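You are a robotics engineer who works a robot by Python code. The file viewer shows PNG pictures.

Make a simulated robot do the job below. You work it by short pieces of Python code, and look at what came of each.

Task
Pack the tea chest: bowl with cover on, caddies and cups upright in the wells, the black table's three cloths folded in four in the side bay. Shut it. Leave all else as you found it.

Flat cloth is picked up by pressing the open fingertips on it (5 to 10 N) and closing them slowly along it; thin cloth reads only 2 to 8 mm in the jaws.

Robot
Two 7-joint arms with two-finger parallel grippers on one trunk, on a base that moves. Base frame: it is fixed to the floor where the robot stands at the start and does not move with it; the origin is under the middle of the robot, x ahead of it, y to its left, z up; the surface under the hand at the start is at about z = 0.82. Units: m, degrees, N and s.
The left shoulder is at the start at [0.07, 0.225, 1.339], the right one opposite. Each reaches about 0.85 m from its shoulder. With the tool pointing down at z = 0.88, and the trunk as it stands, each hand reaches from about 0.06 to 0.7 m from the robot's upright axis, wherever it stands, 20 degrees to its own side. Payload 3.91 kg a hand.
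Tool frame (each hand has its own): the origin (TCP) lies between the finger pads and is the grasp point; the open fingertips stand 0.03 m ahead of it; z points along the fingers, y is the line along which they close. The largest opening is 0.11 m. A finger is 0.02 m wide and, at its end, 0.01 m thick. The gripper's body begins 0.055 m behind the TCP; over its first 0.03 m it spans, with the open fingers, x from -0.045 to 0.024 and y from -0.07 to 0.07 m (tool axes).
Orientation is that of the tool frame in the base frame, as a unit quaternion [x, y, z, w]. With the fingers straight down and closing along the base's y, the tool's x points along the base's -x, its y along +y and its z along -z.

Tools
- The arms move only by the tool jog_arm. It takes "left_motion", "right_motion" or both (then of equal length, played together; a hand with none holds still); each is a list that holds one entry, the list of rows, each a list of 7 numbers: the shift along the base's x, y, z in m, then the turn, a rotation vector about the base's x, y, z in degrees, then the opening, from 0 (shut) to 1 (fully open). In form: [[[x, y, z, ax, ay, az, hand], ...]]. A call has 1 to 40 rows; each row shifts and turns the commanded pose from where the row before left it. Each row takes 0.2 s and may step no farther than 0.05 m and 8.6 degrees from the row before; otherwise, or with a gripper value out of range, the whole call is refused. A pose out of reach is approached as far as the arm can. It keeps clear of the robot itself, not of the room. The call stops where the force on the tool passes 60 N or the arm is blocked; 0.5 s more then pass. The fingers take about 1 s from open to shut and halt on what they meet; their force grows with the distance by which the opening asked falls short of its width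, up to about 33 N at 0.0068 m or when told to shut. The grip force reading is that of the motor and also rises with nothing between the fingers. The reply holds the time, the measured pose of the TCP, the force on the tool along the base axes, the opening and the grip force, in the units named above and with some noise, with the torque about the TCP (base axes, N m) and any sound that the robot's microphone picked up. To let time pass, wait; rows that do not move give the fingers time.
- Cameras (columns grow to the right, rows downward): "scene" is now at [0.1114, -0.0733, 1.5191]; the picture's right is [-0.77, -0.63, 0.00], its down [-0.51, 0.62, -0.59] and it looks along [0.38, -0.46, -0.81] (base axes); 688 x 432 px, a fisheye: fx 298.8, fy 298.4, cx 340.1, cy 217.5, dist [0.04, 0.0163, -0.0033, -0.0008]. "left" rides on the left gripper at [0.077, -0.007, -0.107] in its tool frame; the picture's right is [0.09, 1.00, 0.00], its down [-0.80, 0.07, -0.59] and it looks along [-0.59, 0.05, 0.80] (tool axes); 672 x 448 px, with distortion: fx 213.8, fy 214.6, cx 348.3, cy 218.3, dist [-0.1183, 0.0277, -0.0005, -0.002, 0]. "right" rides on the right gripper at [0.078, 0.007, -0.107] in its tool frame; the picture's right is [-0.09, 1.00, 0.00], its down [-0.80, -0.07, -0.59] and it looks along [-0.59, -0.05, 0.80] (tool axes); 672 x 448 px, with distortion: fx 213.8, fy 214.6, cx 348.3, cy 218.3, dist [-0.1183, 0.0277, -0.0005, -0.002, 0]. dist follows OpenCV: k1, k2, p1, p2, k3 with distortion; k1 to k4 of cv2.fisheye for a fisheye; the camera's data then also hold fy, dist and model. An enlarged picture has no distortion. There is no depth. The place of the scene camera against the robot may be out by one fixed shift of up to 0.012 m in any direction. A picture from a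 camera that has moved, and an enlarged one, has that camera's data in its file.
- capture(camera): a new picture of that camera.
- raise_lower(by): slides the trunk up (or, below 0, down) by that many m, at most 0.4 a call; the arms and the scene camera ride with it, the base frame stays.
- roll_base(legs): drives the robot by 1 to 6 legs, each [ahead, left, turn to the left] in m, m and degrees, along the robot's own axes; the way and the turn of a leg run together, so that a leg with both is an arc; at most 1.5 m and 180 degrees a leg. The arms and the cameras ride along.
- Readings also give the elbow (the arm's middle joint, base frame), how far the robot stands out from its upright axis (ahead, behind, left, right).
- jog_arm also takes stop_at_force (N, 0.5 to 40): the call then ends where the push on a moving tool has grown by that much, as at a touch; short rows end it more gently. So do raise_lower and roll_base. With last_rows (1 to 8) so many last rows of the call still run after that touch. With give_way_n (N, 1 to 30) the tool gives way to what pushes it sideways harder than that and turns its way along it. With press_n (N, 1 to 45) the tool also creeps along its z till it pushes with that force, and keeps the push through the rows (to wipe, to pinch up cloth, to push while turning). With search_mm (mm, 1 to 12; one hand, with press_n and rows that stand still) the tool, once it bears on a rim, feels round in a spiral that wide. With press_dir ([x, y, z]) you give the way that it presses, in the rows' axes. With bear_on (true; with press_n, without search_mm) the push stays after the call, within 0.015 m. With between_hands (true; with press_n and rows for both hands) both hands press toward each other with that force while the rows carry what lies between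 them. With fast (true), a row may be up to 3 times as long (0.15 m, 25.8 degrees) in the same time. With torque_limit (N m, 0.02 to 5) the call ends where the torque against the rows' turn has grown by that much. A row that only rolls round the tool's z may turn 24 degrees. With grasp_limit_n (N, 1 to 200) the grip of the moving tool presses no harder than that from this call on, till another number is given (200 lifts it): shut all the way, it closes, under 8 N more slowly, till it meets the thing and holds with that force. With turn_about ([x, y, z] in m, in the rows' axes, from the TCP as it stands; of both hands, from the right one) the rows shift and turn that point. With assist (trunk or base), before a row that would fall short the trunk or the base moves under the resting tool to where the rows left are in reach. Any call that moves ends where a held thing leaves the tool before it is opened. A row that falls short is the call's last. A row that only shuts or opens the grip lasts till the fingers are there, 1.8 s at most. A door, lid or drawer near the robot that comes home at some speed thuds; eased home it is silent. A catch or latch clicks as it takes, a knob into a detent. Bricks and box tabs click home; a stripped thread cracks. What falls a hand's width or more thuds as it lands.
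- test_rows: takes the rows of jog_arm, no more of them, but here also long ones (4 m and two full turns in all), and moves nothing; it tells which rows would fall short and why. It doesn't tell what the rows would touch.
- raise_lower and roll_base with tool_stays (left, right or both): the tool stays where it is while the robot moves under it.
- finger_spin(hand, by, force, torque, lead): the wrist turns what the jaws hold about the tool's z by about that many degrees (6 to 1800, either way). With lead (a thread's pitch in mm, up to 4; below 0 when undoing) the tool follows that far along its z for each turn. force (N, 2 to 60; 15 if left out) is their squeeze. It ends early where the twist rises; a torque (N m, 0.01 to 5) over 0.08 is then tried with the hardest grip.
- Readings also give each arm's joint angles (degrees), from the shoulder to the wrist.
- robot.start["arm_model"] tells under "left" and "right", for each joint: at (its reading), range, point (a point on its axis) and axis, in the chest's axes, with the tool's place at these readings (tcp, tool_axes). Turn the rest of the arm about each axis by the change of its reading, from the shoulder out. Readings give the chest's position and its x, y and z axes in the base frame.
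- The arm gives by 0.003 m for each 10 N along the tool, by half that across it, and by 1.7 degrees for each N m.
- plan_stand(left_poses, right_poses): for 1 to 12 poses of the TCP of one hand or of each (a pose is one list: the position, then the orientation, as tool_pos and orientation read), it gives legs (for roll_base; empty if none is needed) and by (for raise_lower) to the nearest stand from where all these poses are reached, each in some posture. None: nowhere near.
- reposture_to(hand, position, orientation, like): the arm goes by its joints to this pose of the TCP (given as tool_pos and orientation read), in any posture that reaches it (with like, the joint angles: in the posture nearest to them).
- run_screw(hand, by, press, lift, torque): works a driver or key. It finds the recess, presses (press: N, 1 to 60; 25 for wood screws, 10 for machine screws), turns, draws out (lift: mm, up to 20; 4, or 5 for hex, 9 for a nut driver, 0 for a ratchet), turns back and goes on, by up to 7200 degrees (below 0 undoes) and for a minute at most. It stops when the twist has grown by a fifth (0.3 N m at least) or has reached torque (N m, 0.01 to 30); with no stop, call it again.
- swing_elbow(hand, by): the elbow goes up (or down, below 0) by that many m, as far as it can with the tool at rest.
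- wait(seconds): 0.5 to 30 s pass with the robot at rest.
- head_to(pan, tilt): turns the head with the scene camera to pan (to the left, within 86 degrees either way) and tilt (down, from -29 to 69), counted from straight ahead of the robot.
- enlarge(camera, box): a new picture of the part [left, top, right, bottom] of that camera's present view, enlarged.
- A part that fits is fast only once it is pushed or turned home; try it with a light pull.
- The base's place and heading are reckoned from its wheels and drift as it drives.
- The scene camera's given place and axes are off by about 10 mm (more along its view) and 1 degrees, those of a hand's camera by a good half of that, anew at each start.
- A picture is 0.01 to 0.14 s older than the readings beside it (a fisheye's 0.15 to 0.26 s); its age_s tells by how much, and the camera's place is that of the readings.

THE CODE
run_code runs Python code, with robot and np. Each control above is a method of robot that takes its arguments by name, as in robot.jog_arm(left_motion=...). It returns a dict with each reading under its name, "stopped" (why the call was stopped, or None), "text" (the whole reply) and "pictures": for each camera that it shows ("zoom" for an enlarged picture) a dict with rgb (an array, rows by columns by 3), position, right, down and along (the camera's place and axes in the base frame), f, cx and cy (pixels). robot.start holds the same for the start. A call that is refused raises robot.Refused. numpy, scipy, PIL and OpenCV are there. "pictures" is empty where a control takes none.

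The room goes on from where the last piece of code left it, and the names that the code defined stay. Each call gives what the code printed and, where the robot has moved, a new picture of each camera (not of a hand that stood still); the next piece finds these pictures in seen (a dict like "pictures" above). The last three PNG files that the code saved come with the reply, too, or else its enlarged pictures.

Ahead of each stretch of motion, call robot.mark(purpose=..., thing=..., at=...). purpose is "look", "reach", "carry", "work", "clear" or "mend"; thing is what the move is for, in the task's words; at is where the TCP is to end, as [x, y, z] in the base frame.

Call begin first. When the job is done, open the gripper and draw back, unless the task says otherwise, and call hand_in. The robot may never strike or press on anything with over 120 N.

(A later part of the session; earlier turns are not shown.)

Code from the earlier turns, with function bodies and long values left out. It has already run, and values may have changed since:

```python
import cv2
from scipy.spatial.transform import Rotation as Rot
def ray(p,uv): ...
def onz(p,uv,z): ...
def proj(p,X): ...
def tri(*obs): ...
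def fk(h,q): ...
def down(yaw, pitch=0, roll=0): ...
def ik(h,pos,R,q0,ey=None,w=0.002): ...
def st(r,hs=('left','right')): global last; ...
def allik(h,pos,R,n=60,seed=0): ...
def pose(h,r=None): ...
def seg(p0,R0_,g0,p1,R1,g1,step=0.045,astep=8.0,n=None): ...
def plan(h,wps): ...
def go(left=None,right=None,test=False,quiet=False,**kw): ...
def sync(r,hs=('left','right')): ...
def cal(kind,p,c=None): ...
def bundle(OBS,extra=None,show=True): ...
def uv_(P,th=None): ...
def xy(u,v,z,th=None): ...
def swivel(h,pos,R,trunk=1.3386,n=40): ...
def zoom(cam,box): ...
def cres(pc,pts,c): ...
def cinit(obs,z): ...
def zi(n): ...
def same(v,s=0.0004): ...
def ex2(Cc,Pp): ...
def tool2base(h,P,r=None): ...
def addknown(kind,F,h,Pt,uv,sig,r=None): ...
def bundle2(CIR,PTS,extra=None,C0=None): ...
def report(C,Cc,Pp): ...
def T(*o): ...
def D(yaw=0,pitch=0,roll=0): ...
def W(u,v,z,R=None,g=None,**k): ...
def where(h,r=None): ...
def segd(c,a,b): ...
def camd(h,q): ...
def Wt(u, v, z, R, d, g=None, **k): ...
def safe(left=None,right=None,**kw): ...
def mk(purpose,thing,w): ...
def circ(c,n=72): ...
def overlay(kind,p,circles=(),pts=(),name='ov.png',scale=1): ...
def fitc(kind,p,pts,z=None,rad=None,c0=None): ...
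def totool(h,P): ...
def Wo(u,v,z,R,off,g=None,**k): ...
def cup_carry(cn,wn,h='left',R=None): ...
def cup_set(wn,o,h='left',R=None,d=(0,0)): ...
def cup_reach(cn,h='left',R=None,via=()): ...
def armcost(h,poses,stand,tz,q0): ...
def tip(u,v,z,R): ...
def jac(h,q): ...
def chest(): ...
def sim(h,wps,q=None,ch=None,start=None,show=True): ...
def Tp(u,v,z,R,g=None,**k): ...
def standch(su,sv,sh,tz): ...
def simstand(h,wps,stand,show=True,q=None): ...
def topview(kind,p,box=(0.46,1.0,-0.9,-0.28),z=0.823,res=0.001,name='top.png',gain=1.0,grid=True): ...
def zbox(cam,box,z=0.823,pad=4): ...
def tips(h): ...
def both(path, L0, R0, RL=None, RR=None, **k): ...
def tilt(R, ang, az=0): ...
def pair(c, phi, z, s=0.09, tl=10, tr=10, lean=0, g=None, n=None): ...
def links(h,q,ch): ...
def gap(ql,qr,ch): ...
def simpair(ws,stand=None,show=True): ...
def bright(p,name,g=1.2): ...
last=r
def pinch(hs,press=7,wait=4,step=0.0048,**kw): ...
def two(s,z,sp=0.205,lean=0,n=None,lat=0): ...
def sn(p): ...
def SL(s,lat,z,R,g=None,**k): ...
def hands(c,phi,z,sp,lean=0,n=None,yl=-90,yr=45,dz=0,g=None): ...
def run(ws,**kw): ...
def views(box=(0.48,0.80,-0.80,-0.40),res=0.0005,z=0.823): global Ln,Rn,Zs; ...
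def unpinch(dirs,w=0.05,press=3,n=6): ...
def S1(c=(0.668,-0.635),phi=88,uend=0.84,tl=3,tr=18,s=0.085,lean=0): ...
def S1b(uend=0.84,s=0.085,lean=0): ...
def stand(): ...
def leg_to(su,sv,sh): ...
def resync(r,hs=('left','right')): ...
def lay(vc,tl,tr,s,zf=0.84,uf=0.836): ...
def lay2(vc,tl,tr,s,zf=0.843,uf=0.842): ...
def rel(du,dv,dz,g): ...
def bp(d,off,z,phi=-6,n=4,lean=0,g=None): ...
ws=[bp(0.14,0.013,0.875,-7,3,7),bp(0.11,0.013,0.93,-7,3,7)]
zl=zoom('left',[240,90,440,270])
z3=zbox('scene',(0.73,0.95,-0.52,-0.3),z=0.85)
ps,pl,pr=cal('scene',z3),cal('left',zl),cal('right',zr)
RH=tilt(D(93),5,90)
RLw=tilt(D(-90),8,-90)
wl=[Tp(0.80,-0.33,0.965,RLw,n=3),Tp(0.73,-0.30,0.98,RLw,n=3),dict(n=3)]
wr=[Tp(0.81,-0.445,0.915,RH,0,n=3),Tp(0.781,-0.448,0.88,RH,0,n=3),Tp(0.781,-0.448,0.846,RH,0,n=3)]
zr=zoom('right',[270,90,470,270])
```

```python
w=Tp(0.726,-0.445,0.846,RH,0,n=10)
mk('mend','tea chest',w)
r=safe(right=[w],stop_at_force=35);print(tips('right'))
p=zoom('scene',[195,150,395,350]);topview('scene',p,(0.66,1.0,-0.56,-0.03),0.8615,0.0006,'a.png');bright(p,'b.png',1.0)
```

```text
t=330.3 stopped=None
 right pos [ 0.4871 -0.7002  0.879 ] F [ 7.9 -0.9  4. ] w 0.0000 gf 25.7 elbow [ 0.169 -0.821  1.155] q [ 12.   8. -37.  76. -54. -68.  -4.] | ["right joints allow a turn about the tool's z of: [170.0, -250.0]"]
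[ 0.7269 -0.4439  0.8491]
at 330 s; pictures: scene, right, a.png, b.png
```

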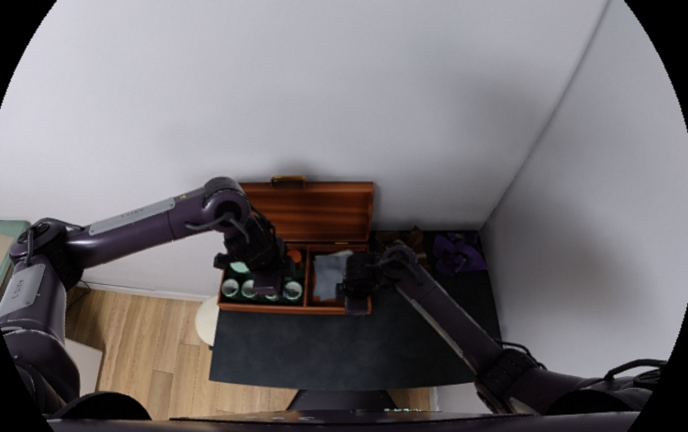

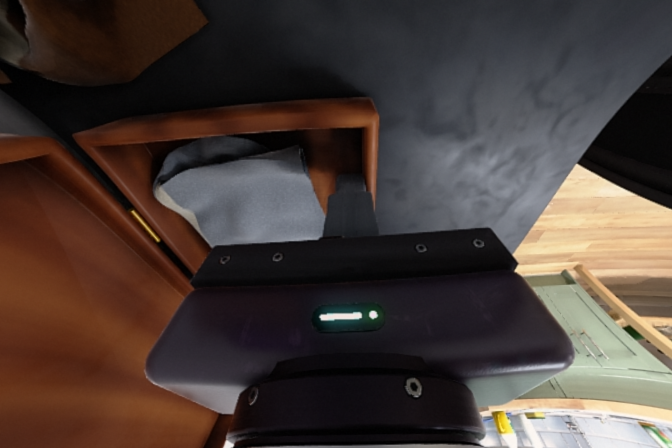

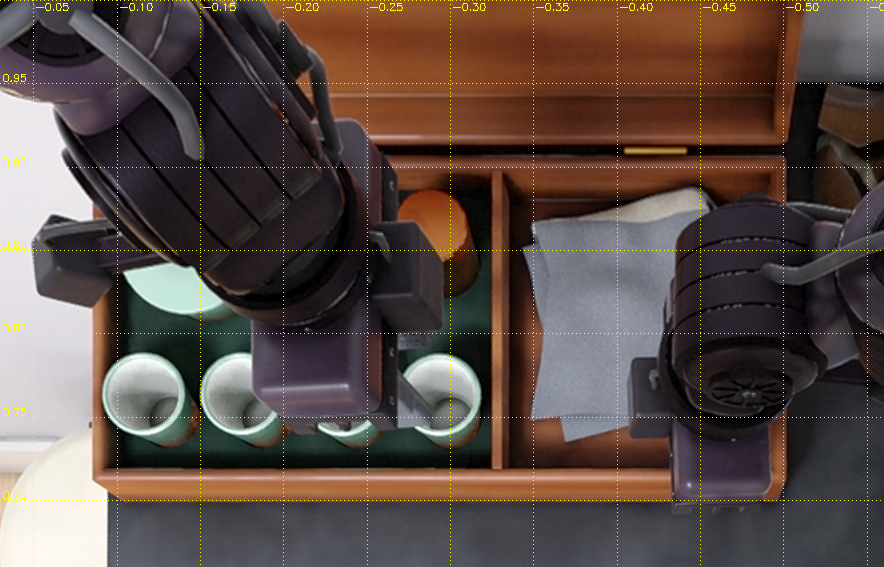

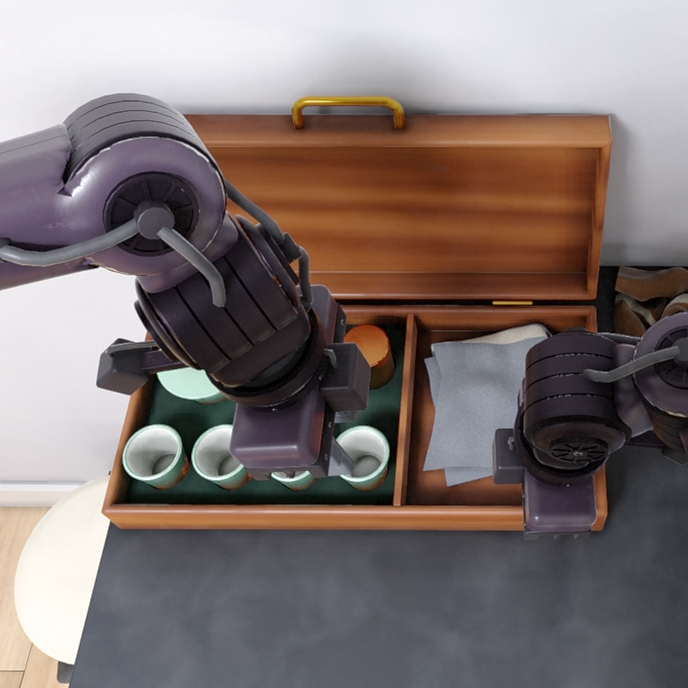

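```python
def H2(cl,cr,z,lean=0,g=None,n=None,yl=-90,yr=90,tl=0,tr=0,gr=None,zr=None):
    k={} if n is None else dict(n=n)
    return (Tp(*cl,z,tilt(tilt(D(yl),tl,-90),lean,0),g,**k),Tp(*cr,z if zr is None else zr,tilt(tilt(D(yr),tr,90),lean,0),g if gr is None else gr,**k))
pin=[H2((0.80,-0.54),(0.80,-0.68),0.90),H2((0.84,-0.555),(0.845,-0.678),0.823)]
hang=[H2((0.82,-0.55),(0.82,-0.70),0.95,5),H2((0.77,-0.535),(0.77,-0.745),1.07,15),H2((0.72,-0.535),(0.72,-0.745),0.96,12),H2((0.63,-0.535),(0.63,-0.745),0.87,8),H2((0.56,-0.535),(0.56,-0.745),0.83,0)]
for stn in [(0.248,-0.495,-13.4,1.4426),(0.248,-0.495,-13.4,1.36),(0.275,-0.495,-13.4,1.41),(0.27,-0.51,-10,1.41)]:
    print(stn);simpair(pin+hang,stn)
```

```text
(0.248, -0.495, -13.4, 1.4426)
 l [63, 6, -91, 39, -67, -14, 44] wall 0.290 cam 0.114 err 0.000 | r [49, -4, -32, 25, -49, -62, -33] wall 0.052 cam 0.100 err 0.000 | gap 0.024
 l [63, -10, -137, 19, -44, 23, 65] wall 0.264 cam 0.114 err 0.029 | r [50, -14, -12, 9, -1, -57, -84] wall 0.086 cam 0.112 err 0.044 | gap 0.022
 l [82, 5, -123, 56, -56, 6, 69] wall 0.277 cam 0.114 err 0.000 | r [34, -6, -14, 53, -20, -82, -68] wall 0.067 cam 0.110 err 0.000 | gap 0.034
 l [97, 19, -116, 94, -65, -10, 88] wall 0.280 cam 0.114 err 0.000 | r [18, -8, -2, 93, -29, -98, -72] wall 0.022 cam 0.105 err 0.000 | gap 0.094
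 l [85, 15, -122, 90, -56, -17, 88] wall 0.295 cam 0.114 err 0.000 | r [8, 0, -6, 90, -28, -85, -68] wall 0.022 cam 0.106 err 0.000 | gap 0.094
 l [73, 10, -126, 87, -50, -23, 90] wall 0.295 cam 0.114 err 0.000 | r [-5, 7, -11, 90, -26, -75, -66] wall 0.022 cam 0.109 err 0.000 | gap 0.094
 l [66, 8, -127, 84, -47, -20, 90] wall 0.295 cam 0.114 err 0.000 | r [-10, 8, -10, 89, -27, -76, -66] wall 0.022 cam 0.111 err 0.000 | gap 0.094
(0.248, -0.495, -13.4, 1.36)
 l [70, 13, -88, 55, -77, -15, 54] wall 0.290 cam 0.114 err 0.000 | r [47, -4, -17, 40, -70, -80, -19] wall 0.054 cam 0.089 err 0.000 | gap 0.024
 l [67, -14, -134, 11, -57, 29, 56] wall 0.255 cam 0.114 err 0.000 | r [55, -15, -10, 9, 0, -65, -85] wall 0.072 cam 0.097 err 0.004 | gap 0.007
 l [76, -13, -85, 5, -79, -12, 31] wall 0.249 cam 0.114 err 0.045 | r [33, -9, -15, 67, 4, -96, -90] wall 0.067 cam 0.113 err 0.000 | gap 0.015
 l [85, -19, -127, 3, -79, 32, 41] wall 0.219 cam 0.114 err 0.147 | r [24, -4, -11, 100, 3, -109, -94] wall 0.022 cam 0.111 err 0.000 | gap 0.081
 l [76, -19, -89, 3, -83, -11, 37] wall 0.215 cam 0.114 err 0.119 | r [9, -2, -11, 101, 3, -98, -95] wall 0.022 cam 0.111 err 0.000 | gap 0.086
 l [61, -19, -87, 3, -77, -14, 35] wall 0.215 cam 0.114 err 0.123 | r [-8, 1, -10, 105, 3, -89, -96] wall 0.022 cam 0.113 err 0.000 | gap 0.105
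 l [53, -19, -84, 3, -77, -17, 34] wall 0.224 cam 0.114 err 0.120 | r [-15, 3, -10, 106, 3, -91, -96] wall 0.022 cam 0.114 err 0.000 | gap 0.111
(0.275, -0.495, -13.4, 1.41)
 l [64, 13, -89, 56, -72, -18, 54] wall 0.290 cam 0.114 err 0.000 | r [41, -1, -25, 44, -65, -73, -20] wall 0.053 cam 0.096 err 0.000 | gap 0.024
 l [60, -8, -99, 13, -60, -3, 36] wall 0.278 cam 0.114 err 0.008 | r [50, -14, -12, 10, -1, -60, -84] wall 0.063 cam 0.102 err 0.007 | gap 0.014
 l [69, 15, -88, 63, -75, -21, 59] wall 0.280 cam 0.114 err 0.000 | r [26, -7, -13, 69, -13, -91, -76] wall 0.067 cam 0.110 err 0.000 | gap 0.034
 l [88, 24, -98, 99, -82, -18, 88] wall 0.282 cam 0.114 err 0.000 | r [15, -8, -4, 103, -17, -104, -82] wall 0.022 cam 0.108 err 0.000 | gap 0.094
 l [77, 22, -105, 96, -71, -26, 87] wall 0.295 cam 0.114 err 0.000 | r [2, -2, -6, 101, -18, -91, -80] wall 0.022 cam 0.108 err 0.000 | gap 0.094
 l [65, 17, -111, 94, -63, -33, 89] wall 0.295 cam 0.114 err 0.000 | r [-12, 3, -7, 102, -18, -81, -78] wall 0.022 cam 0.111 err 0.000 | gap 0.094
 l [59, 15, -113, 92, -59, -31, 88] wall 0.295 cam 0.114 err 0.000 | r [-18, 5, -7, 101, -18, -82, -78] wall 0.022 cam 0.113 err 0.000 | gap 0.094
(0.27, -0.51, -10, 1.41)
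 l [65, 9, -90, 52, -71, -17, 50] wall 0.290 cam 0.114 err 0.000 | r [39, 1, -22, 47, -67, -74, -17] wall 0.043 cam 0.095 err 0.000 | gap 0.024
 l [64, -12, -134, 18, -50, 23, 60] wall 0.259 cam 0.114 err 0.009 | r [49, -12, -11, 11, -1, -61, -82] wall 0.053 cam 0.101 err 0.002 | gap 0.014
 l [83, 8, -115, 64, -62, 1, 69] wall 0.272 cam 0.114 err 0.000 | r [25, -6, -12, 71, -10, -92, -77] wall 0.067 cam 0.110 err 0.000 | gap 0.034
 l [97, 20, -109, 98, -73, -11, 88] wall 0.282 cam 0.114 err 0.000 | r [14, -6, -4, 105, -13, -104, -83] wall 0.022 cam 0.108 err 0.000 | gap 0.094
 l [85, 17, -115, 96, -64, -19, 88] wall 0.295 cam 0.114 err 0.000 | r [0, -1, -6, 103, -13, -91, -81] wall 0.022 cam 0.108 err 0.000 | gap 0.094
 l [73, 12, -121, 95, -57, -27, 91] wall 0.294 cam 0.114 err 0.000 | r [-14, 3, -7, 103, -13, -81, -79] wall 0.022 cam 0.112 err 0.000 | gap 0.094
 l [66, 10, -123, 92, -54, -25, 91] wall 0.294 cam 0.114 err 0.000 | r [-21, 4, -7, 102, -13, -81, -79] wall 0.022 cam 0.113 err 0.000 | gap 0.094
at 330 s; pictures: none, as the robot has not moved
```

```python
def simpair2(ws,stand=None,show=True,q=None):
    ch=standch(*stand) if stand else chest();q=q or {h:np.array(last[h+'_joint angles'],float) for h in ('left','right')};q=dict(q)
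    for wl,wr in ws:
        out=''
        for h,w in (('left',wl),('right',wr)):
            x,Rq,P=fk(h,q[h]);q[h],wo=sim(h,[w],q=q[h],ch=ch,start=(ch[1]@x+ch[0],Rot.from_matrix(ch[1]@Rq)),show=False)
            x,Rq,P=fk(h,q[h]);e=uv_(ch[1]@P[3]+ch[0])[0]
            out+=' %s %s cam %.3f err %.3f'%(h[0],q[h].round(0).astype(int).tolist(),wo[1],wo[2])+(' wall %.3f elb %s'%(wo[0],e.round(2).tolist()) if h=='right' else '')+' |'
        if show: print(out,'gap %.3f'%gap(q['left'],q['right'],ch))
    return q
hang=[H2((0.82,-0.55),(0.82,-0.70),0.95,5),H2((0.78,-0.53),(0.78,-0.74),1.07,15,yr=75),H2((0.73,-0.53),(0.73,-0.74),0.96,12,yr=80),H2((0.65,-0.53),(0.65,-0.74),0.87,8,yr=85),H2((0.58,-0.53),(0.58,-0.74),0.83,0,yr=85)]
for stn in [(0.32,-0.495,-13.4,1.4426),(0.32,-0.50,-12,1.42),(0.33,-0.49,-15,1.4426)]:
    print(stn);simpair2(pin+hang,stn)
```

```text
(0.32, -0.495, -13.4, 1.4426)
 l [59, 15, -90, 63, -69, -22, 57] cam 0.114 err 0.000 | r [32, 3, -28, 54, -66, -71, -16] cam 0.098 err 0.000 wall 0.050 elb [0.5, -0.78, 1.2] | gap 0.024
 l [55, -6, -96, 19, -57, -10, 37] cam 0.114 err 0.000 | r [48, -9, -33, 9, -31, -51, -49] cam 0.103 err 0.000 wall 0.050 elb [0.57, -0.72, 1.26] | gap 0.007
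 l [64, 17, -88, 70, -73, -26, 63] cam 0.114 err 0.000 | r [36, 8, -29, 61, -78, -68, -3] cam 0.102 err 0.000 wall 0.025 elb [0.51, -0.8, 1.21] | gap 0.034
 l [82, 25, -97, 103, -82, -25, 92] cam 0.114 err 0.000 | r [13, -20, 13, 102, -67, -107, -36] cam 0.061 err 0.000 wall 0.024 elb [0.43, -0.65, 1.17] | gap 0.094
 l [70, 22, -105, 98, -70, -33, 88] cam 0.114 err 0.000 | r [3, 3, -2, 97, -69, -84, -22] cam 0.070 err 0.000 wall 0.026 elb [0.37, -0.75, 1.15] | gap 0.094
 l [59, 17, -112, 92, -59, -38, 86] cam 0.114 err 0.000 | r [-5, 23, -20, 96, -51, -67, -24] cam 0.089 err 0.000 wall -0.006 elb [0.3, -0.83, 1.16] | gap 0.094
 l [53, 15, -114, 88, -55, -35, 84] cam 0.114 err 0.000 | r [-10, 24, -21, 94, -52, -67, -23] cam 0.104 err 0.000 wall -0.006 elb [0.28, -0.83, 1.17] | gap 0.094
(0.32, -0.5, -12, 1.42)
 l [61, 15, -89, 66, -72, -22, 59] cam 0.114 err 0.000 | r [30, 2, -20, 58, -74, -78, -11] cam 0.092 err 0.000 wall 0.049 elb [0.5, -0.77, 1.17] | gap 0.024
 l [58, -2, -95, 30, -60, -13, 41] cam 0.114 err 0.000 | r [43, -3, -36, 26, -43, -57, -35] cam 0.097 err 0.000 wall 0.049 elb [0.56, -0.75, 1.21] | gap 0.007
 l [66, 16, -87, 72, -76, -25, 64] cam 0.114 err 0.000 | r [28, -2, -7, 66, -81, -88, -14] cam 0.079 err 0.000 wall 0.040 elb [0.5, -0.75, 1.17] | gap 0.034
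 l [88, 23, -100, 105, -81, -19, 94] cam 0.114 err 0.000 | r [12, -22, 14, 107, -61, -110, -42] cam 0.060 err 0.000 wall 0.030 elb [0.44, -0.64, 1.15] | gap 0.094
 l [76, 20, -108, 101, -70, -29, 92] cam 0.114 err 0.000 | r [1, -5, 5, 102, -67, -92, -31] cam 0.072 err 0.000 wall 0.028 elb [0.37, -0.71, 1.12] | gap 0.094
 l [65, 16, -115, 96, -61, -35, 91] cam 0.114 err 0.000 | r [-9, 18, -12, 101, -55, -72, -25] cam 0.083 err 0.000 wall 0.014 elb [0.3, -0.81, 1.13] | gap 0.094
 l [58, 13, -117, 93, -57, -33, 89] cam 0.114 err 0.000 | r [-15, 19, -13, 99, -56, -72, -25] cam 0.100 err 0.000 wall 0.014 elb [0.27, -0.81, 1.14] | gap 0.094
(0.33, -0.49, -15, 1.4426)
 l [59, 17, -90, 67, -69, -23, 60] cam 0.114 err 0.000 | r [31, 3, -28, 55, -67, -72, -16] cam 0.098 err 0.000 wall 0.053 elb [0.5, -0.77, 1.2] | gap 0.024
 l [55, 0, -95, 30, -57, -13, 42] cam 0.114 err 0.000 | r [47, -8, -37, 13, -34, -51, -45] cam 0.102 err 0.000 wall 0.052 elb [0.57, -0.73, 1.25] | gap 0.007
 l [63, 19, -88, 73, -73, -27, 66] cam 0.114 err 0.000 | r [35, 6, -28, 62, -79, -70, -4] cam 0.100 err 0.000 wall 0.032 elb [0.51, -0.79, 1.21] | gap 0.034
 l [84, 25, -100, 106, -81, -23, 96] cam 0.114 err 0.000 | r [12, -21, 13, 103, -68, -107, -37] cam 0.061 err 0.000 wall 0.030 elb [0.44, -0.64, 1.17] | gap 0.094
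 l [72, 22, -108, 100, -69, -32, 93] cam 0.114 err 0.000 | r [3, 2, -2, 97, -70, -84, -22] cam 0.071 err 0.000 wall 0.027 elb [0.37, -0.74, 1.15] | gap 0.094
 l [61, 16, -115, 94, -58, -38, 90] cam 0.114 err 0.000 | r [-5, 23, -21, 97, -51, -66, -25] cam 0.089 err 0.000 wall -0.002 elb [0.3, -0.83, 1.16] | gap 0.094
 l [54, 14, -117, 90, -54, -34, 88] cam 0.114 err 0.000 | r [-10, 24, -21, 94, -52, -67, -24] cam 0.105 err 0.000 wall -0.002 elb [0.28, -0.83, 1.17] | gap 0.094
at 330 s; pictures: none, as the robot has not moved
```

```python
def seqcost(ws,stn,q):
    ch=standch(*stn);q=dict(q);out=dict(wall=9,cam=9,err=0,j2=99,j4=99,j6=0)
    for wl,wr in ws:
        for h,w in (('left',wl),('right',wr)):
            x,Rq,P=fk(h,q[h]);q[h],wo=sim(h,[w],q=q[h],ch=ch,start=(ch[1]@x+ch[0],Rot.from_matrix(ch[1]@Rq)),show=False)
            out['cam']=min(out['cam'],wo[1]);out['err']=max(out['err'],wo[2]);out['j4']=min(out['j4'],q[h][3]);out['j6']=min(out['j6'],q[h][5])
            if h=='right':
                x,Rq,P=fk(h,q[h]);e=uv_(ch[1]@P[3]+ch[0])[0];out['wall']=min(out['wall'],e[1]-0.06+0.87)
                out['j2']=min(out['j2'],q[h][1]+max(0,q[h][0]-10)*0.25)
    return {k:round(float(v),3) for k,v in out.items()}
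q0={h:np.array(last[h+'_joint angles'],float) for h in ('left','right')}
def tableseq(vc=-0.635):
    L,R=vc+0.105,vc-0.105
    a=[H2((0.80,-0.54),(0.80,-0.68),0.90),H2((0.84,-0.555),(0.845,-0.678),0.823),H2((0.82,-0.55),(0.82,-0.70),0.94,5),H2((0.79,L),(0.79,R),1.04,15),H2((0.73,L),(0.73,R),0.95,12),H2((0.65,L),(0.65,R),0.87,8),H2((0.585,L),(0.585,R),0.83,0)]
    b=[H2((0.68,L),(0.68,R),0.86),H2((0.68,L),(0.68,R),0.823),H2((0.73,L),(0.73,R),0.94,5),H2((0.61,L),(0.61,R),0.828)]
    c=[pair((0.63,vc),45,0.89,0.16,5,5),pair((0.665,vc),90,0.87,0.078,10,10),pair((0.665,vc),90,0.823,0.078,10,10),pair((0.665,vc),90,0.93,0.078,10,10),pair((0.68,vc+0.03),50,0.96,0.078,10,10),pair((0.70,vc+0.06),18,0.96,0.078,10,10)]
    return a+b+c
import time as _t;t0=_t.time()
for stn in [(0.32,-0.46,-13,1.4426),(0.32,-0.45,-20,1.4426),(0.32,-0.47,-20,1.4426),(0.31,-0.46,-18,1.41),(0.32,-0.44,-14,1.42)]:
    print(stn,seqcost(tableseq(),stn,q0),round(_t.time()-t0))
```

```text
(0.32, -0.46, -13, 1.4426) {'wall': 0.012, 'cam': 0.076, 'err': 0.009, 'j2': -15.141, 'j4': 8.202, 'j6': -102.912} 0
(0.32, -0.45, -20, 1.4426) {'wall': 0.065, 'cam': 0.083, 'err': 0.008, 'j2': -11.445, 'j4': 7.978, 'j6': -95.493} 0
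(0.32, -0.47, -20, 1.4426) {'wall': 0.054, 'cam': 0.092, 'err': 0.009, 'j2': -8.231, 'j4': 11.637, 'j6': -94.723} 1
(0.31, -0.46, -18, 1.41) {'wall': -0.114, 'cam': 0.095, 'err': 0.0, 'j2': -1.313, 'j4': 5.767, 'j6': -74.333} 1
(0.32, -0.44, -14, 1.42) {'wall': 0.054, 'cam': 0.071, 'err': 0.008, 'j2': -20.503, 'j4': 17.251, 'j6': -108.825} 1
at 330 s; pictures: none, as the robot has not moved
```

```python
res=[]
seq=tableseq();t0=_t.time()
for su in (0.31,0.33,0.35):
  for sv in (-0.45,-0.47,-0.49):
    for sh in (-10,-16,-22):
      for tz in (1.4426,1.41):
        c=seqcost(seq,(su,sv,sh,tz),q0)
        sc=min(c['wall']/0.03,(c['cam']-0.065)/0.015,(c['j2']+10)/4,(c['j4']-10)/12,(c['j6']+115)/6,1-c['err']/0.004+1)
        res.append((round(sc,2),(su,sv,sh,tz),c))
res.sort(key=lambda x:-x[0])
for x in res[:8]: print(x)
print(_t.time()-t0)
```

```text
(0.19, (0.31, -0.47, -22, 1.41), {'wall': 0.062, 'cam': 0.079, 'err': 0.006, 'j2': -9.249, 'j4': 13.286, 'j6': -100.243})
(0.04, (0.33, -0.45, -22, 1.4426), {'wall': 0.065, 'cam': 0.089, 'err': 0.007, 'j2': -8.4, 'j4': 10.433, 'j6': -95.193})
(0.04, (0.33, -0.47, -22, 1.4426), {'wall': 0.054, 'cam': 0.093, 'err': 0.007, 'j2': -9.038, 'j4': 10.51, 'j6': -94.791})
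(-0.12, (0.31, -0.45, -22, 1.41), {'wall': 0.072, 'cam': 0.082, 'err': 0.006, 'j2': -10.497, 'j4': 13.967, 'j6': -100.846})
(-0.92, (0.31, -0.49, -22, 1.41), {'wall': 0.051, 'cam': 0.073, 'err': 0.006, 'j2': -13.696, 'j4': 9.161, 'j6': -99.512})
(-1.09, (0.31, -0.49, -16, 1.4426), {'wall': 0.041, 'cam': 0.099, 'err': 0.006, 'j2': -14.357, 'j4': 13.134, 'j6': -94.644})
(-1.23, (0.33, -0.47, -16, 1.4426), {'wall': 0.0, 'cam': 0.075, 'err': 0.0, 'j2': -14.911, 'j4': 9.599, 'j6': -102.609})
(-1.31, (0.31, -0.47, -16, 1.4426), {'wall': 0.052, 'cam': 0.1, 'err': 0.005, 'j2': -15.227, 'j4': 11.273, 'j6': -95.13})
12.741459131240845
at 330 s; pictures: none, as the robot has not moved
```

```python
simpair2(seq,(0.33,-0.47,-22,1.4426));
```

```text
l [58, 24, -88, 72, -69, -24, 65] cam 0.114 err 0.000 | r [37, -2, -34, 47, -62, -69, -23] cam 0.099 err 0.000 wall 0.068 elb [0.5, -0.76, 1.21] | gap 0.024
 l [55, 10, -93, 40, -57, -15, 49] cam 0.114 err 0.000 | r [45, -18, -17, 11, -1, -57, -87] cam 0.106 err 0.007 wall 0.072 elb [0.54, -0.69, 1.26] | gap 0.008
 l [61, 25, -87, 77, -72, -28, 69] cam 0.114 err 0.000 | r [21, -8, -20, 68, -7, -86, -84] cam 0.113 err 0.000 wall 0.067 elb [0.44, -0.7, 1.17] | gap 0.034
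 l [76, 31, -96, 104, -82, -29, 96] cam 0.114 err 0.000 | r [11, -6, -13, 97, -11, -94, -88] cam 0.113 err 0.000 wall 0.027 elb [0.39, -0.7, 1.15] | gap 0.094
 l [66, 27, -103, 101, -71, -37, 94] cam 0.114 err 0.000 | r [-1, -1, -13, 97, -11, -85, -88] cam 0.113 err 0.000 wall 0.027 elb [0.33, -0.7, 1.14] | gap 0.094
 l [56, 22, -109, 95, -61, -41, 92] cam 0.114 err 0.000 | r [-11, 4, -13, 96, -11, -76, -87] cam 0.113 err 0.000 wall 0.027 elb [0.27, -0.7, 1.15] | gap 0.094
 l [50, 18, -111, 90, -55, -37, 89] cam 0.114 err 0.000 | r [-16, 6, -13, 93, -11, -77, -87] cam 0.114 err 0.000 wall 0.027 elb [0.24, -0.7, 1.15] | gap 0.094
 l [58, 23, -107, 87, -58, -28, 83] cam 0.114 err 0.000 | r [0, 1, -15, 83, -10, -83, -87] cam 0.113 err 0.000 wall 0.027 elb [0.33, -0.71, 1.14] | gap 0.094
 l [55, 21, -109, 80, -53, -27, 78] cam 0.114 err 0.000 | r [2, 1, -16, 75, -9, -77, -87] cam 0.114 err 0.000 wall 0.027 elb [0.34, -0.71, 1.14] | gap 0.094
 l [67, 28, -102, 97, -69, -28, 89] cam 0.114 err 0.000 | r [4, -2, -14, 90, -10, -90, -88] cam 0.113 err 0.000 wall 0.027 elb [0.35, -0.7, 1.15] | gap 0.094
 l [52, 19, -110, 88, -54, -35, 86] cam 0.114 err 0.000 | r [-11, 5, -14, 89, -10, -77, -87] cam 0.113 err 0.000 wall 0.027 elb [0.27, -0.71, 1.15] | gap 0.094
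 l [68, 17, -114, 86, -55, -15, 44] cam 0.114 err 0.000 | r [-25, 2, -18, 109, 12, -81, -62] cam 0.108 err 0.000 wall 0.030 elb [0.21, -0.66, 1.16] | gap 0.079
 l [71, -1, -124, 61, -52, 8, 0] cam 0.114 err 0.000 | r [-18, -4, -32, 97, 40, -69, -33] cam 0.105 err 0.000 wall 0.100 elb [0.25, -0.64, 1.15] | gap 0.017
 l [65, -6, -128, 49, -49, 11, -4] cam 0.114 err 0.000 | r [-19, -9, -25, 89, 31, -61, -31] cam 0.106 err 0.000 wall 0.180 elb [0.26, -0.62, 1.16] | gap 0.017
 l [79, 3, -120, 73, -57, 8, 4] cam 0.114 err 0.000 | r [-12, 6, -43, 107, 54, -81, -32] cam 0.093 err 0.000 wall 0.125 elb [0.26, -0.7, 1.15] | gap 0.017
 l [77, 24, -111, 93, -58, -6, 40] cam 0.114 err 0.000 | r [-11, 1, -34, 109, 31, -90, -60] cam 0.094 err 0.000 wall 0.125 elb [0.27, -0.68, 1.15] | gap 0.017
 l [73, 35, -108, 104, -56, -16, 67] cam 0.114 err 0.000 | r [-5, -7, -28, 100, 15, -95, -82] cam 0.104 err 0.000 wall 0.137 elb [0.32, -0.66, 1.15] | gap 0.017
at 330 s; pictures: none, as the robot has not moved
```

```python
wr=[Tp(0.734,-0.446,0.86,RH,0,n=1),Tp(0.738,-0.452,0.90,RH,0,n=2),Tp(0.765,-0.49,0.975,tilt(D(100),3,90),0.045/0.11,n=3)]
mk('clear','tea chest',wr[-1])
r=safe(right=wr)
mk('reach','brown cloth',xy(0.84,-0.678,0.853))
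r=robot.roll_base(legs=[leg_to(0.33,-0.47,-20)]);st(r);sync(r)
r=robot.raise_lower(by=-0.038);st(r);sync(r)
print(stand(),tips('left'),tips('right'),last['chest position'])
views((0.72,1.0,-0.9,-0.45))
```

```text
t=333.1 stopped=None
 right pos [ 0.5018 -0.7561  1.0071] F [0.1 1.3 0.9] w 0.0450 gf 0.1 elbow [ 0.147  -0.7229  1.148 ] q [  -0.   -9.  -12.   99.  -31. -101.  -58.] | ["right joints allow a turn about the tool's z of: [40.0, 0.0]"]
t=336.1 stopped=None
 left pos [ 0.4882 -0.7404  1.0111] F [-1.9  0.  -0.2] w 0.0283 gf 0.1 elbow [ 0.599 -0.444  1.331] q [ 60.  45. -86. 106. -70. -21.  55.]
 right pos [ 0.3778 -0.9052  1.0067] F [1.  0.  0.9] w 0.0450 gf 0.0 elbow [ 0.046 -0.761  1.146] q [  -0.   -6.  -17.  100.  -15. -101.  -69.] | []
t=337.2 stopped=None
 left pos [ 0.4885 -0.7403  0.9733] F [-1.9  0.3 -0.3] w 0.0283 gf 0.0 elbow [ 0.599 -0.444  1.293] q [ 60.  45. -86. 106. -70. -21.  55.]
 right pos [ 0.3779 -0.905   0.9693] F [ 1.3 -0.5  0.2] w 0.0450 gf 0.1 elbow [ 0.046 -0.761  1.108] q [  -0.   -6.  -17.  100.  -15. -101.  -69.] | []
(np.float64(0.3342), np.float64(-0.4688), -20.1) [ 0.7427 -0.4868  0.9436] [ 0.7091 -0.6765  0.9393] [0.1181, -0.5664, 1.4058]
at 337 s; pictures: scene, right, left, a.png, b.png, c.png
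```

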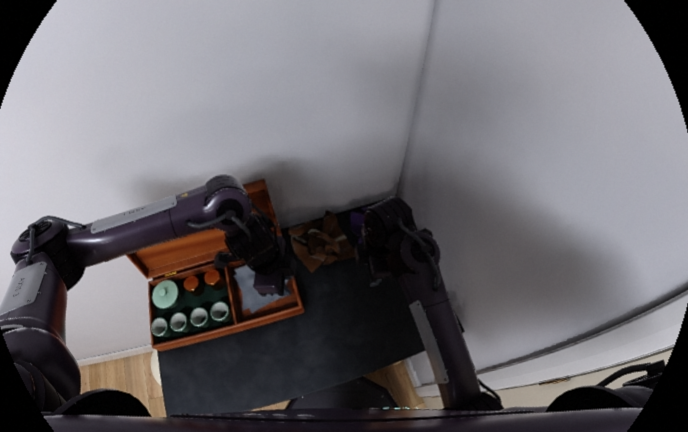

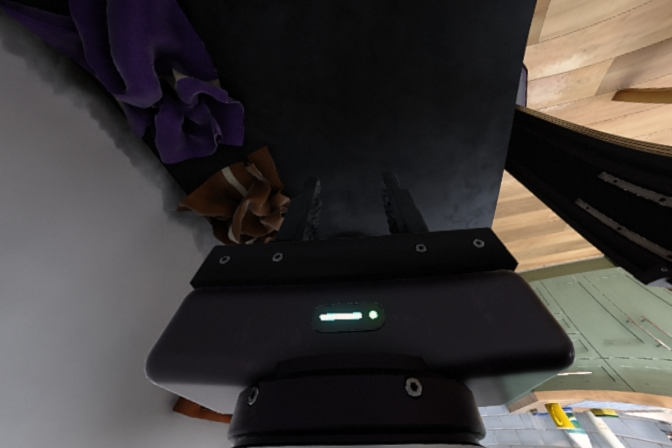

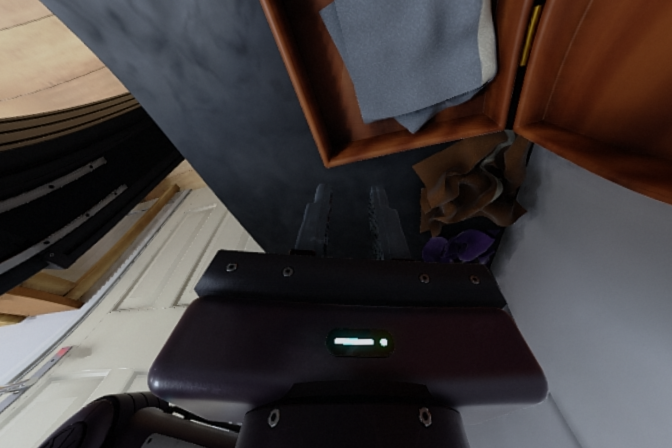

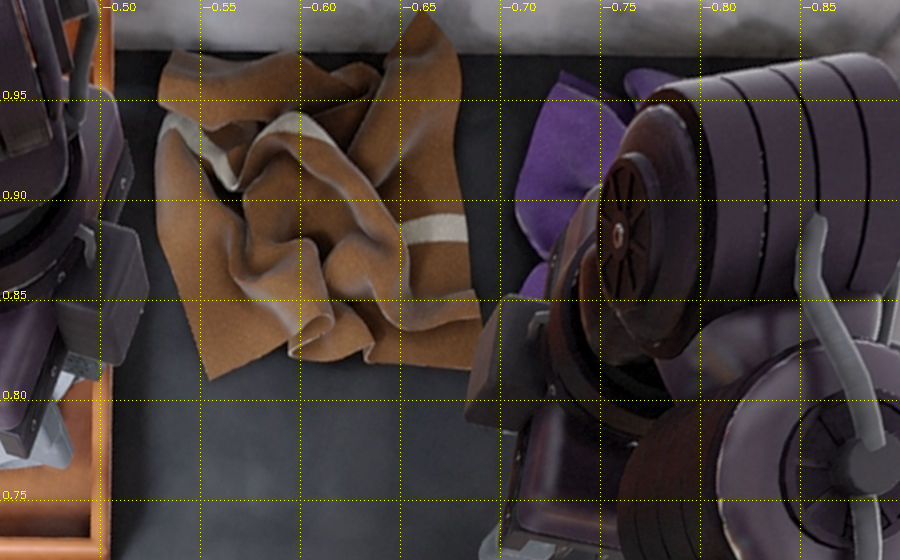

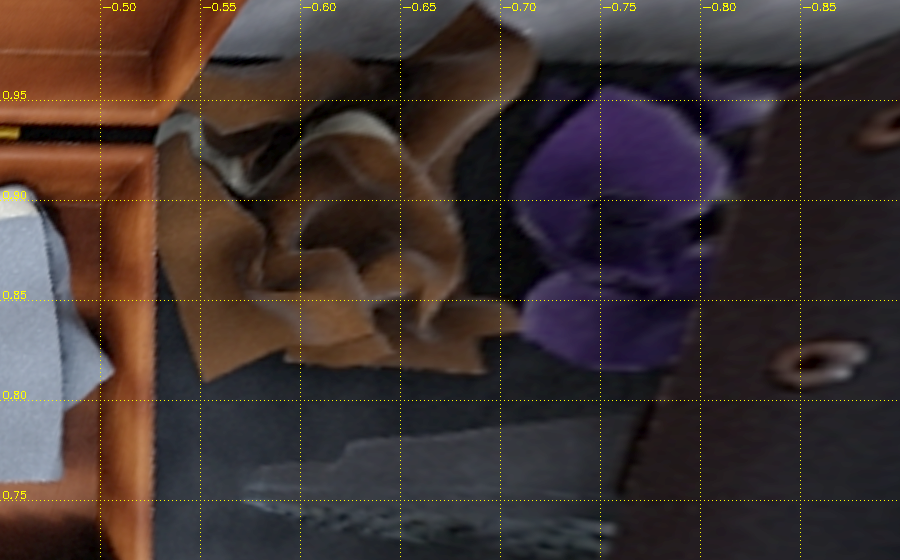

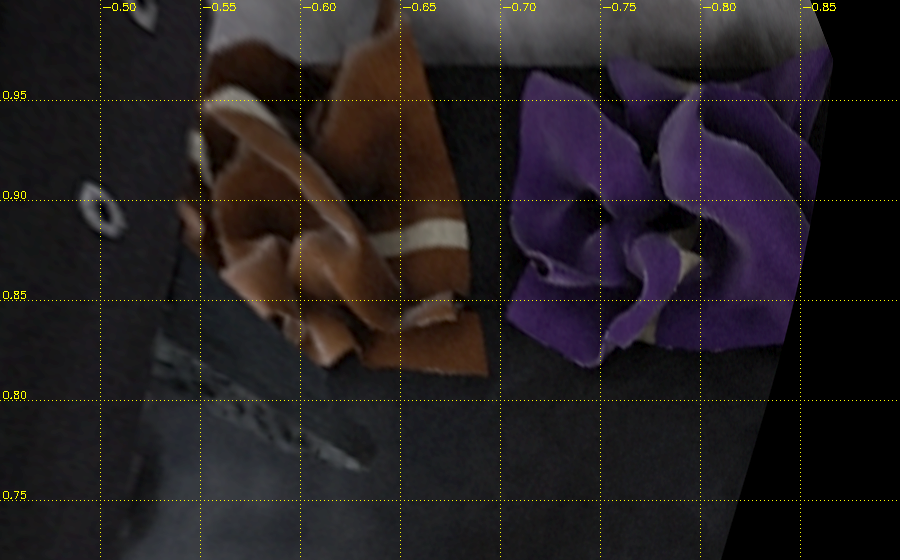

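```python
zs=zbox('scene',(0.79,0.92,-0.71,-0.52));zl=zoom('left',[405,140,505,240]);zr=zoom('right',[200,135,310,245])
bright(zs,'a.png',1.2);bright(zl,'b.png',1.2);bright(zr,'c.png',1.2)
```

```text
at 337 s; pictures: a.png, b.png, c.png
```

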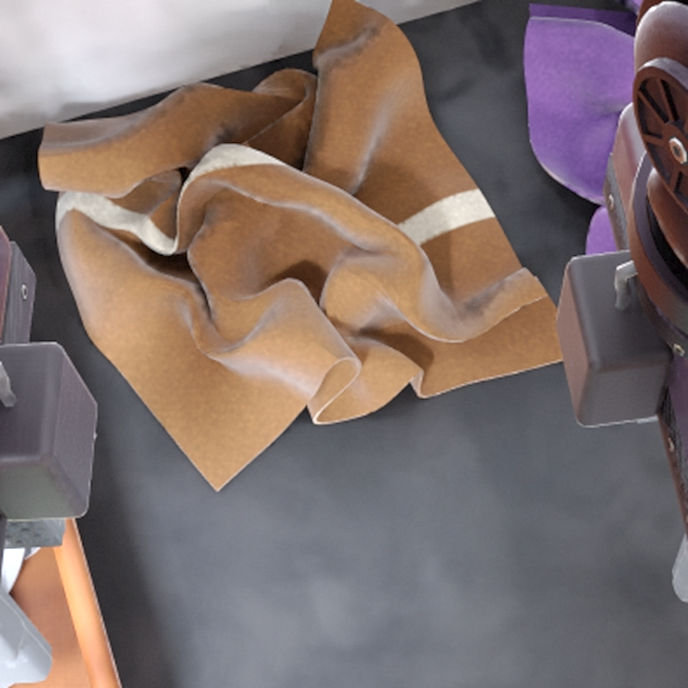

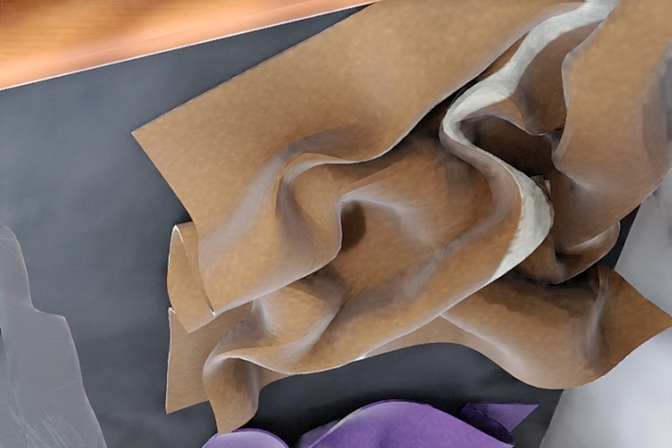

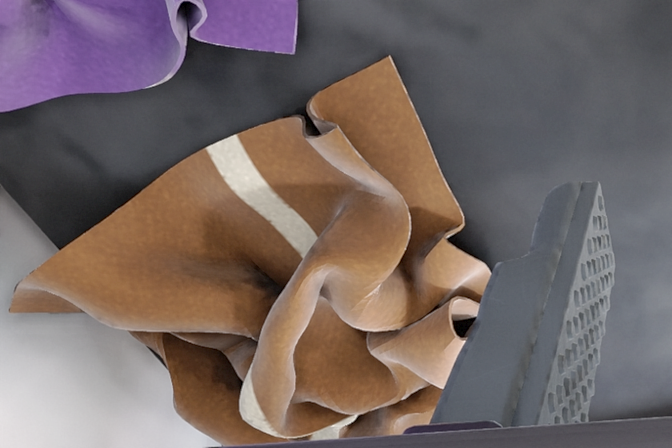

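```python
cl=(0.8555,-0.5506);cr=(0.845,-0.678);gl=0.06/0.11;gr=0.038/0.11
ws=[H2((0.82,-0.535),(0.81,-0.68),0.905,0,gl,4,-80,92,5,5,gr),H2(cl,cr,0.868,0,gl,3,-70,95,4,5,gr),H2(cl,cr,0.828,0,gl,3,-70,95,4,5,gr)]
simpair2(ws);go([w[0] for w in ws],[w[1] for w in ws],test=True);
```

```text
l [60, 29, -84, 79, -70, -22, 73] cam 0.114 err 0.000 | r [20, -10, -12, 69, -18, -91, -79] cam 0.103 err 0.000 wall 0.075 elb [0.45, -0.69, 1.14] | gap 0.065
 l [59, 20, -84, 60, -66, -20, 73] cam 0.114 err 0.000 | r [30, -11, -13, 49, -17, -81, -82] cam 0.112 err 0.000 wall 0.075 elb [0.49, -0.7, 1.16] | gap 0.046
 l [56, 16, -87, 52, -61, -18, 69] cam 0.114 err 0.000 | r [34, -11, -15, 38, -15, -72, -83] cam 0.113 err 0.000 wall 0.077 elb [0.51, -0.71, 1.17] | gap 0.046
10 rows: right hand would fall short: row 3, 4, 5, 6, 7, 8, 9, 10 (row 3: the arm would meet the robot's body; short by 0.009 m and 1.0 degrees; another posture of the arm reaches the last pose; with assist the robot looks for a place from which the rows are in reach)
at 337 s; pictures: scene
```

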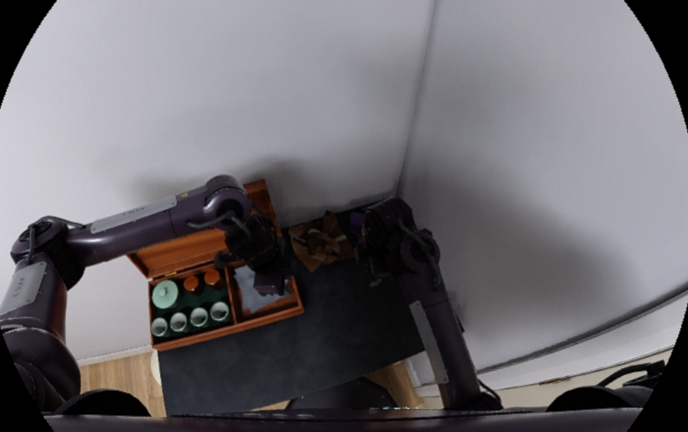

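```python
def nullwalk(h,q,n=30,step=1.5,sgn=1):
    q=np.array(q,float);x0,R0,P=fk(h,q);out=[];prev=None
    for i in range(n):
        x,Rq,P,J=jac(h,q);v=np.linalg.svd(J)[2][-1]
        if prev is None: v=v*np.sign(v[1])*sgn
        elif v@prev<0: v=-v
        prev=v;q=q+v*step
        for it in range(3):
            x,Rq,P,J=jac(h,q);e=np.r_[x0-x,cv2.Rodrigues(R0@Rq.T)[0].ravel()];q=q+np.degrees(np.linalg.pinv(J)@e)
        out.append((q.copy(),fk(h,q)[2][3]))
    return out
o,Rb=chest();qr=np.array(last['right_joint angles'],float);e0=fk('right',qr)[2][3]
nw=nullwalk('right',qr,24)
for q,e in nw[3::4]: print(q.round(0),uv_(Rb@e+o)[0].round(3),'dz %.4f'%(e[2]-e0[2]))
for k in (11,17):
    print(k);simpair2(ws+tableseq()[2:],q={'left':np.array(last['left_joint angles'],float),'right':nw[k][0]});
```

```text
[  -0.   -5.  -18.  100.  -10. -101.  -72.] [ 0.347 -0.68   1.108] dz -0.0004
[  -0.   -4.  -20.  100.   -5. -101.  -75.] [ 0.347 -0.684  1.108] dz -0.0008
[   0.   -3.  -21.  100.   -1. -100.  -78.] [ 0.346 -0.688  1.107] dz -0.0010
[   0.   -2.  -23.  100.    4. -100.  -81.] [ 0.347 -0.692  1.107] dz -0.0011
[   1.   -2.  -24.  100.    9. -101.  -85.] [ 0.347 -0.696  1.107] dz -0.0012
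[   1.   -1.  -26.  100.   14. -101.  -88.] [ 0.348 -0.7    1.107] dz -0.0011
11
 l [60, 29, -84, 79, -70, -22, 73] cam 0.114 err 0.000 | r [19, -11, -14, 70, -6, -91, -89] cam 0.108 err 0.000 wall 0.075 elb [0.45, -0.69, 1.14] | gap 0.065
 l [59, 20, -84, 60, -66, -20, 73] cam 0.114 err 0.000 | r [29, -12, -13, 50, -6, -82, -91] cam 0.113 err 0.000 wall 0.075 elb [0.49, -0.69, 1.16] | gap 0.046
 l [56, 16, -87, 52, -61, -18, 69] cam 0.114 err 0.000 | r [32, -13, -13, 39, -6, -73, -92] cam 0.114 err 0.000 wall 0.077 elb [0.51, -0.7, 1.17] | gap 0.046
 l [65, 24, -87, 81, -78, -26, 74] cam 0.114 err 0.000 | r [19, -7, -19, 78, -3, -93, -87] cam 0.113 err 0.000 wall 0.067 elb [0.44, -0.7, 1.13] | gap 0.034
 l [85, 29, -99, 108, -83, -23, 100] cam 0.114 err 0.000 | r [11, -6, -12, 104, -6, -100, -92] cam 0.112 err 0.000 wall 0.027 elb [0.4, -0.7, 1.12] | gap 0.094
 l [75, 25, -106, 106, -75, -31, 101] cam 0.114 err 0.000 | r [-2, -2, -12, 104, -6, -91, -92] cam 0.112 err 0.000 wall 0.027 elb [0.33, -0.69, 1.11] | gap 0.094
 l [64, 19, -112, 101, -66, -38, 101] cam 0.114 err 0.000 | r [-15, 2, -11, 104, -7, -81, -93] cam 0.113 err 0.000 wall 0.027 elb [0.26, -0.69, 1.11] | gap 0.094
 l [57, 17, -114, 97, -60, -35, 98] cam 0.114 err 0.000 | r [-20, 5, -11, 103, -6, -82, -92] cam 0.114 err 0.000 wall 0.027 elb [0.23, -0.69, 1.12] | gap 0.094
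 l [65, 22, -110, 94, -62, -25, 90] cam 0.114 err 0.000 | r [-3, 1, -13, 92, -6, -89, -91] cam 0.113 err 0.000 wall 0.027 elb [0.32, -0.7, 1.11] | gap 0.094
 l [62, 20, -112, 87, -56, -25, 85] cam 0.114 err 0.000 | r [-2, 1, -14, 86, -5, -83, -91] cam 0.114 err 0.000 wall 0.027 elb [0.33, -0.71, 1.11] | gap 0.094
 l [74, 26, -105, 102, -71, -23, 95] cam 0.114 err 0.000 | r [3, -2, -13, 98, -6, -96, -92] cam 0.113 err 0.000 wall 0.027 elb [0.36, -0.7, 1.11] | gap 0.094
 l [59, 18, -114, 95, -59, -32, 95] cam 0.114 err 0.000 | r [-15, 4, -12, 99, -6, -83, -92] cam 0.113 err 0.000 wall 0.027 elb [0.26, -0.7, 1.11] | gap 0.094
 l [75, 16, -115, 92, -57, -12, 49] cam 0.114 err 0.000 | r [-27, 4, -19, 117, 16, -86, -63] cam 0.106 err 0.000 wall 0.030 elb [0.2, -0.68, 1.13] | gap 0.079
 l [77, -1, -124, 69, -53, 10, 4] cam 0.114 err 0.000 | r [-17, 4, -38, 106, 44, -76, -27] cam 0.097 err 0.000 wall 0.100 elb [0.25, -0.69, 1.11] | gap 0.017
 l [71, -5, -128, 59, -50, 11, 1] cam 0.114 err 0.000 | r [-20, -3, -30, 98, 35, -67, -28] cam 0.100 err 0.000 wall 0.148 elb [0.25, -0.65, 1.12] | gap 0.017
 l [84, 3, -120, 78, -58, 10, 8] cam 0.114 err 0.000 | r [-7, 16, -50, 115, 54, -89, -22] cam 0.078 err 0.000 wall 0.066 elb [0.28, -0.76, 1.11] | gap 0.017
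 l [83, 22, -112, 98, -60, -2, 44] cam 0.114 err 0.000 | r [-9, 7, -37, 116, 35, -97, -57] cam 0.078 err 0.000 wall 0.070 elb [0.28, -0.71, 1.11] | gap 0.017
 l [80, 34, -109, 108, -59, -13, 72] cam 0.114 err 0.000 | r [-4, -4, -30, 107, 21, -101, -83] cam 0.098 err 0.000 wall 0.116 elb [0.33, -0.68, 1.11] | gap 0.017
17
 l [60, 29, -84, 79, -70, -22, 73] cam 0.114 err 0.000 | r [19, -11, -15, 70, 0, -92, -95] cam 0.110 err 0.000 wall 0.075 elb [0.45, -0.68, 1.14] | gap 0.065
 l [59, 20, -84, 60, -66, -20, 73] cam 0.114 err 0.000 | r [29, -13, -13, 51, -1, -82, -96] cam 0.114 err 0.000 wall 0.075 elb [0.49, -0.69, 1.16] | gap 0.046
 l [56, 16, -87, 52, -61, -18, 69] cam 0.114 err 0.000 | r [32, -14, -12, 39, -1, -73, -97] cam 0.114 err 0.000 wall 0.077 elb [0.51, -0.69, 1.17] | gap 0.046
 l [65, 24, -87, 81, -78, -26, 74] cam 0.114 err 0.000 | r [19, -7, -20, 78, 3, -93, -92] cam 0.113 err 0.000 wall 0.067 elb [0.44, -0.7, 1.13] | gap 0.034
 l [85, 29, -99, 108, -83, -23, 100] cam 0.114 err 0.000 | r [11, -4, -14, 104, 2, -100, -97] cam 0.113 err 0.000 wall 0.027 elb [0.4, -0.7, 1.12] | gap 0.094
 l [75, 25, -106, 106, -75, -31, 101] cam 0.114 err 0.000 | r [-2, -1, -14, 105, 1, -91, -98] cam 0.113 err 0.000 wall 0.027 elb [0.33, -0.7, 1.11] | gap 0.094
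 l [64, 19, -112, 101, -66, -38, 101] cam 0.114 err 0.000 | r [-15, 2, -12, 104, 1, -81, -99] cam 0.114 err 0.000 wall 0.027 elb [0.26, -0.69, 1.11] | gap 0.094
 l [57, 17, -114, 97, -60, -35, 98] cam 0.114 err 0.000 | r [-20, 4, -12, 103, 1, -82, -99] cam 0.114 err 0.000 wall 0.027 elb [0.23, -0.69, 1.12] | gap 0.094
 l [65, 22, -110, 94, -62, -25, 90] cam 0.114 err 0.000 | r [-3, 1, -15, 92, 2, -89, -97] cam 0.114 err 0.000 wall 0.027 elb [0.32, -0.7, 1.11] | gap 0.094
 l [62, 20, -112, 87, -56, -25, 85] cam 0.114 err 0.000 | r [-3, 0, -14, 86, 2, -83, -97] cam 0.114 err 0.000 wall 0.027 elb [0.33, -0.7, 1.11] | gap 0.094
 l [74, 26, -105, 102, -71, -23, 95] cam 0.114 err 0.000 | r [3, -1, -15, 98, 2, -96, -97] cam 0.113 err 0.000 wall 0.027 elb [0.36, -0.7, 1.11] | gap 0.094
 l [59, 18, -114, 95, -59, -32, 95] cam 0.114 err 0.000 | r [-16, 3, -13, 99, 1, -83, -99] cam 0.113 err 0.000 wall 0.027 elb [0.26, -0.69, 1.11] | gap 0.094
 l [75, 16, -115, 92, -57, -12, 49] cam 0.114 err 0.000 | r [-26, 5, -21, 116, 25, -86, -69] cam 0.109 err 0.000 wall 0.030 elb [0.21, -0.68, 1.13] | gap 0.079
 l [77, -1, -124, 69, -53, 10, 4] cam 0.114 err 0.000 | r [-17, 1, -37, 105, 51, -75, -36] cam 0.102 err 0.000 wall 0.100 elb [0.25, -0.67, 1.12] | gap 0.017
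 l [71, -5, -128, 59, -50, 11, 1] cam 0.114 err 0.000 | r [-21, -6, -28, 97, 40, -66, -35] cam 0.104 err 0.000 wall 0.165 elb [0.25, -0.63, 1.12] | gap 0.017
 l [84, 3, -120, 78, -58, 10, 8] cam 0.114 err 0.000 | r [-4, 15, -53, 113, 65, -90, -30] cam 0.078 err 0.000 wall 0.064 elb [0.29, -0.76, 1.11] | gap 0.017
 l [83, 22, -112, 98, -60, -2, 44] cam 0.114 err 0.000 | r [-6, 8, -41, 115, 46, -98, -64] cam 0.078 err 0.000 wall 0.067 elb [0.29, -0.73, 1.11] | gap 0.017
 l [80, 34, -109, 108, -59, -13, 72] cam 0.114 err 0.000 | r [-2, -2, -34, 106, 32, -102, -90] cam 0.101 err 0.000 wall 0.104 elb [0.33, -0.69, 1.11] | gap 0.017
at 337 s; pictures: none, as the robot has not moved
```

```python
def tst(ws):
    a={h+'_motion':[plan(h,[w[i] for w in ws])[0]] for i,h in enumerate(('left','right'))}
    n=max(len(v[0]) for v in a.values())
    for v in a.values(): v[0]+=[[0,0,0,0,0,0,v[0][-1][6]]]*(n-len(v[0]))
    t=robot.test_rows(**a)['text'];print(n,t[:260]);return 'every row is in reach' in t
for tl,tr,yr in ((7,0,95),(9,-4,95),(10,-7,92)):
    ws=[H2((0.82,-0.535),(0.81,-0.69),0.905,0,gl,4,-80,85,tl,tr,gr),H2(cl,cr,0.868,0,gl,3,-70,yr,tl,tr,gr),H2(cl,cr,0.828,0,gl,3,-70,yr,tl,tr,gr)]
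    print(tl,tr);simpair2(ws);tst(ws)
```

```text
7 0
 l [59, 31, -84, 80, -68, -21, 72] cam 0.114 err 0.000 | r [21, -8, -18, 69, -15, -91, -71] cam 0.102 err 0.000 wall 0.077 elb [0.45, -0.7, 1.14] | gap 0.066
 l [58, 23, -83, 63, -64, -19, 72] cam 0.114 err 0.000 | r [31, -10, -20, 49, -16, -81, -77] cam 0.109 err 0.000 wall 0.080 elb [0.5, -0.71, 1.16] | gap 0.039
 l [55, 19, -86, 55, -58, -17, 67] cam 0.114 err 0.000 | r [34, -10, -22, 38, -14, -72, -78] cam 0.113 err 0.000 wall 0.089 elb [0.51, -0.71, 1.17] | gap 0.039
10 every row is in reach
9 -4
 l [58, 32, -83, 82, -66, -21, 71] cam 0.114 err 0.000 | r [22, -6, -23, 69, -14, -92, -68] cam 0.102 err 0.000 wall 0.088 elb [0.45, -0.71, 1.14] | gap 0.058
 l [57, 25, -83, 65, -62, -18, 71] cam 0.114 err 0.000 | r [32, -9, -26, 49, -16, -81, -73] cam 0.108 err 0.000 wall 0.090 elb [0.5, -0.71, 1.16] | gap 0.031
 l [54, 21, -85, 57, -56, -16, 67] cam 0.114 err 0.000 | r [35, -10, -27, 37, -13, -73, -74] cam 0.113 err 0.000 wall 0.100 elb [0.51, -0.71, 1.18] | gap 0.031
10 every row is in reach
10 -7
 l [58, 33, -83, 82, -65, -20, 70] cam 0.114 err 0.000 | r [23, -5, -27, 69, -13, -92, -65] cam 0.102 err 0.000 wall 0.089 elb [0.46, -0.72, 1.14] | gap 0.051
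 l [56, 25, -83, 65, -61, -18, 71] cam 0.114 err 0.000 | r [32, -8, -29, 49, -14, -82, -69] cam 0.106 err 0.000 wall 0.098 elb [0.5, -0.71, 1.17] | gap 0.023
 l [54, 22, -85, 57, -56, -16, 66] cam 0.114 err 0.000 | r [35, -10, -31, 36, -12, -73, -70] cam 0.111 err 0.000 wall 0.107 elb [0.52, -0.71, 1.18] | gap 0.023
10 every row is in reach
at 337 s; pictures: scene
```

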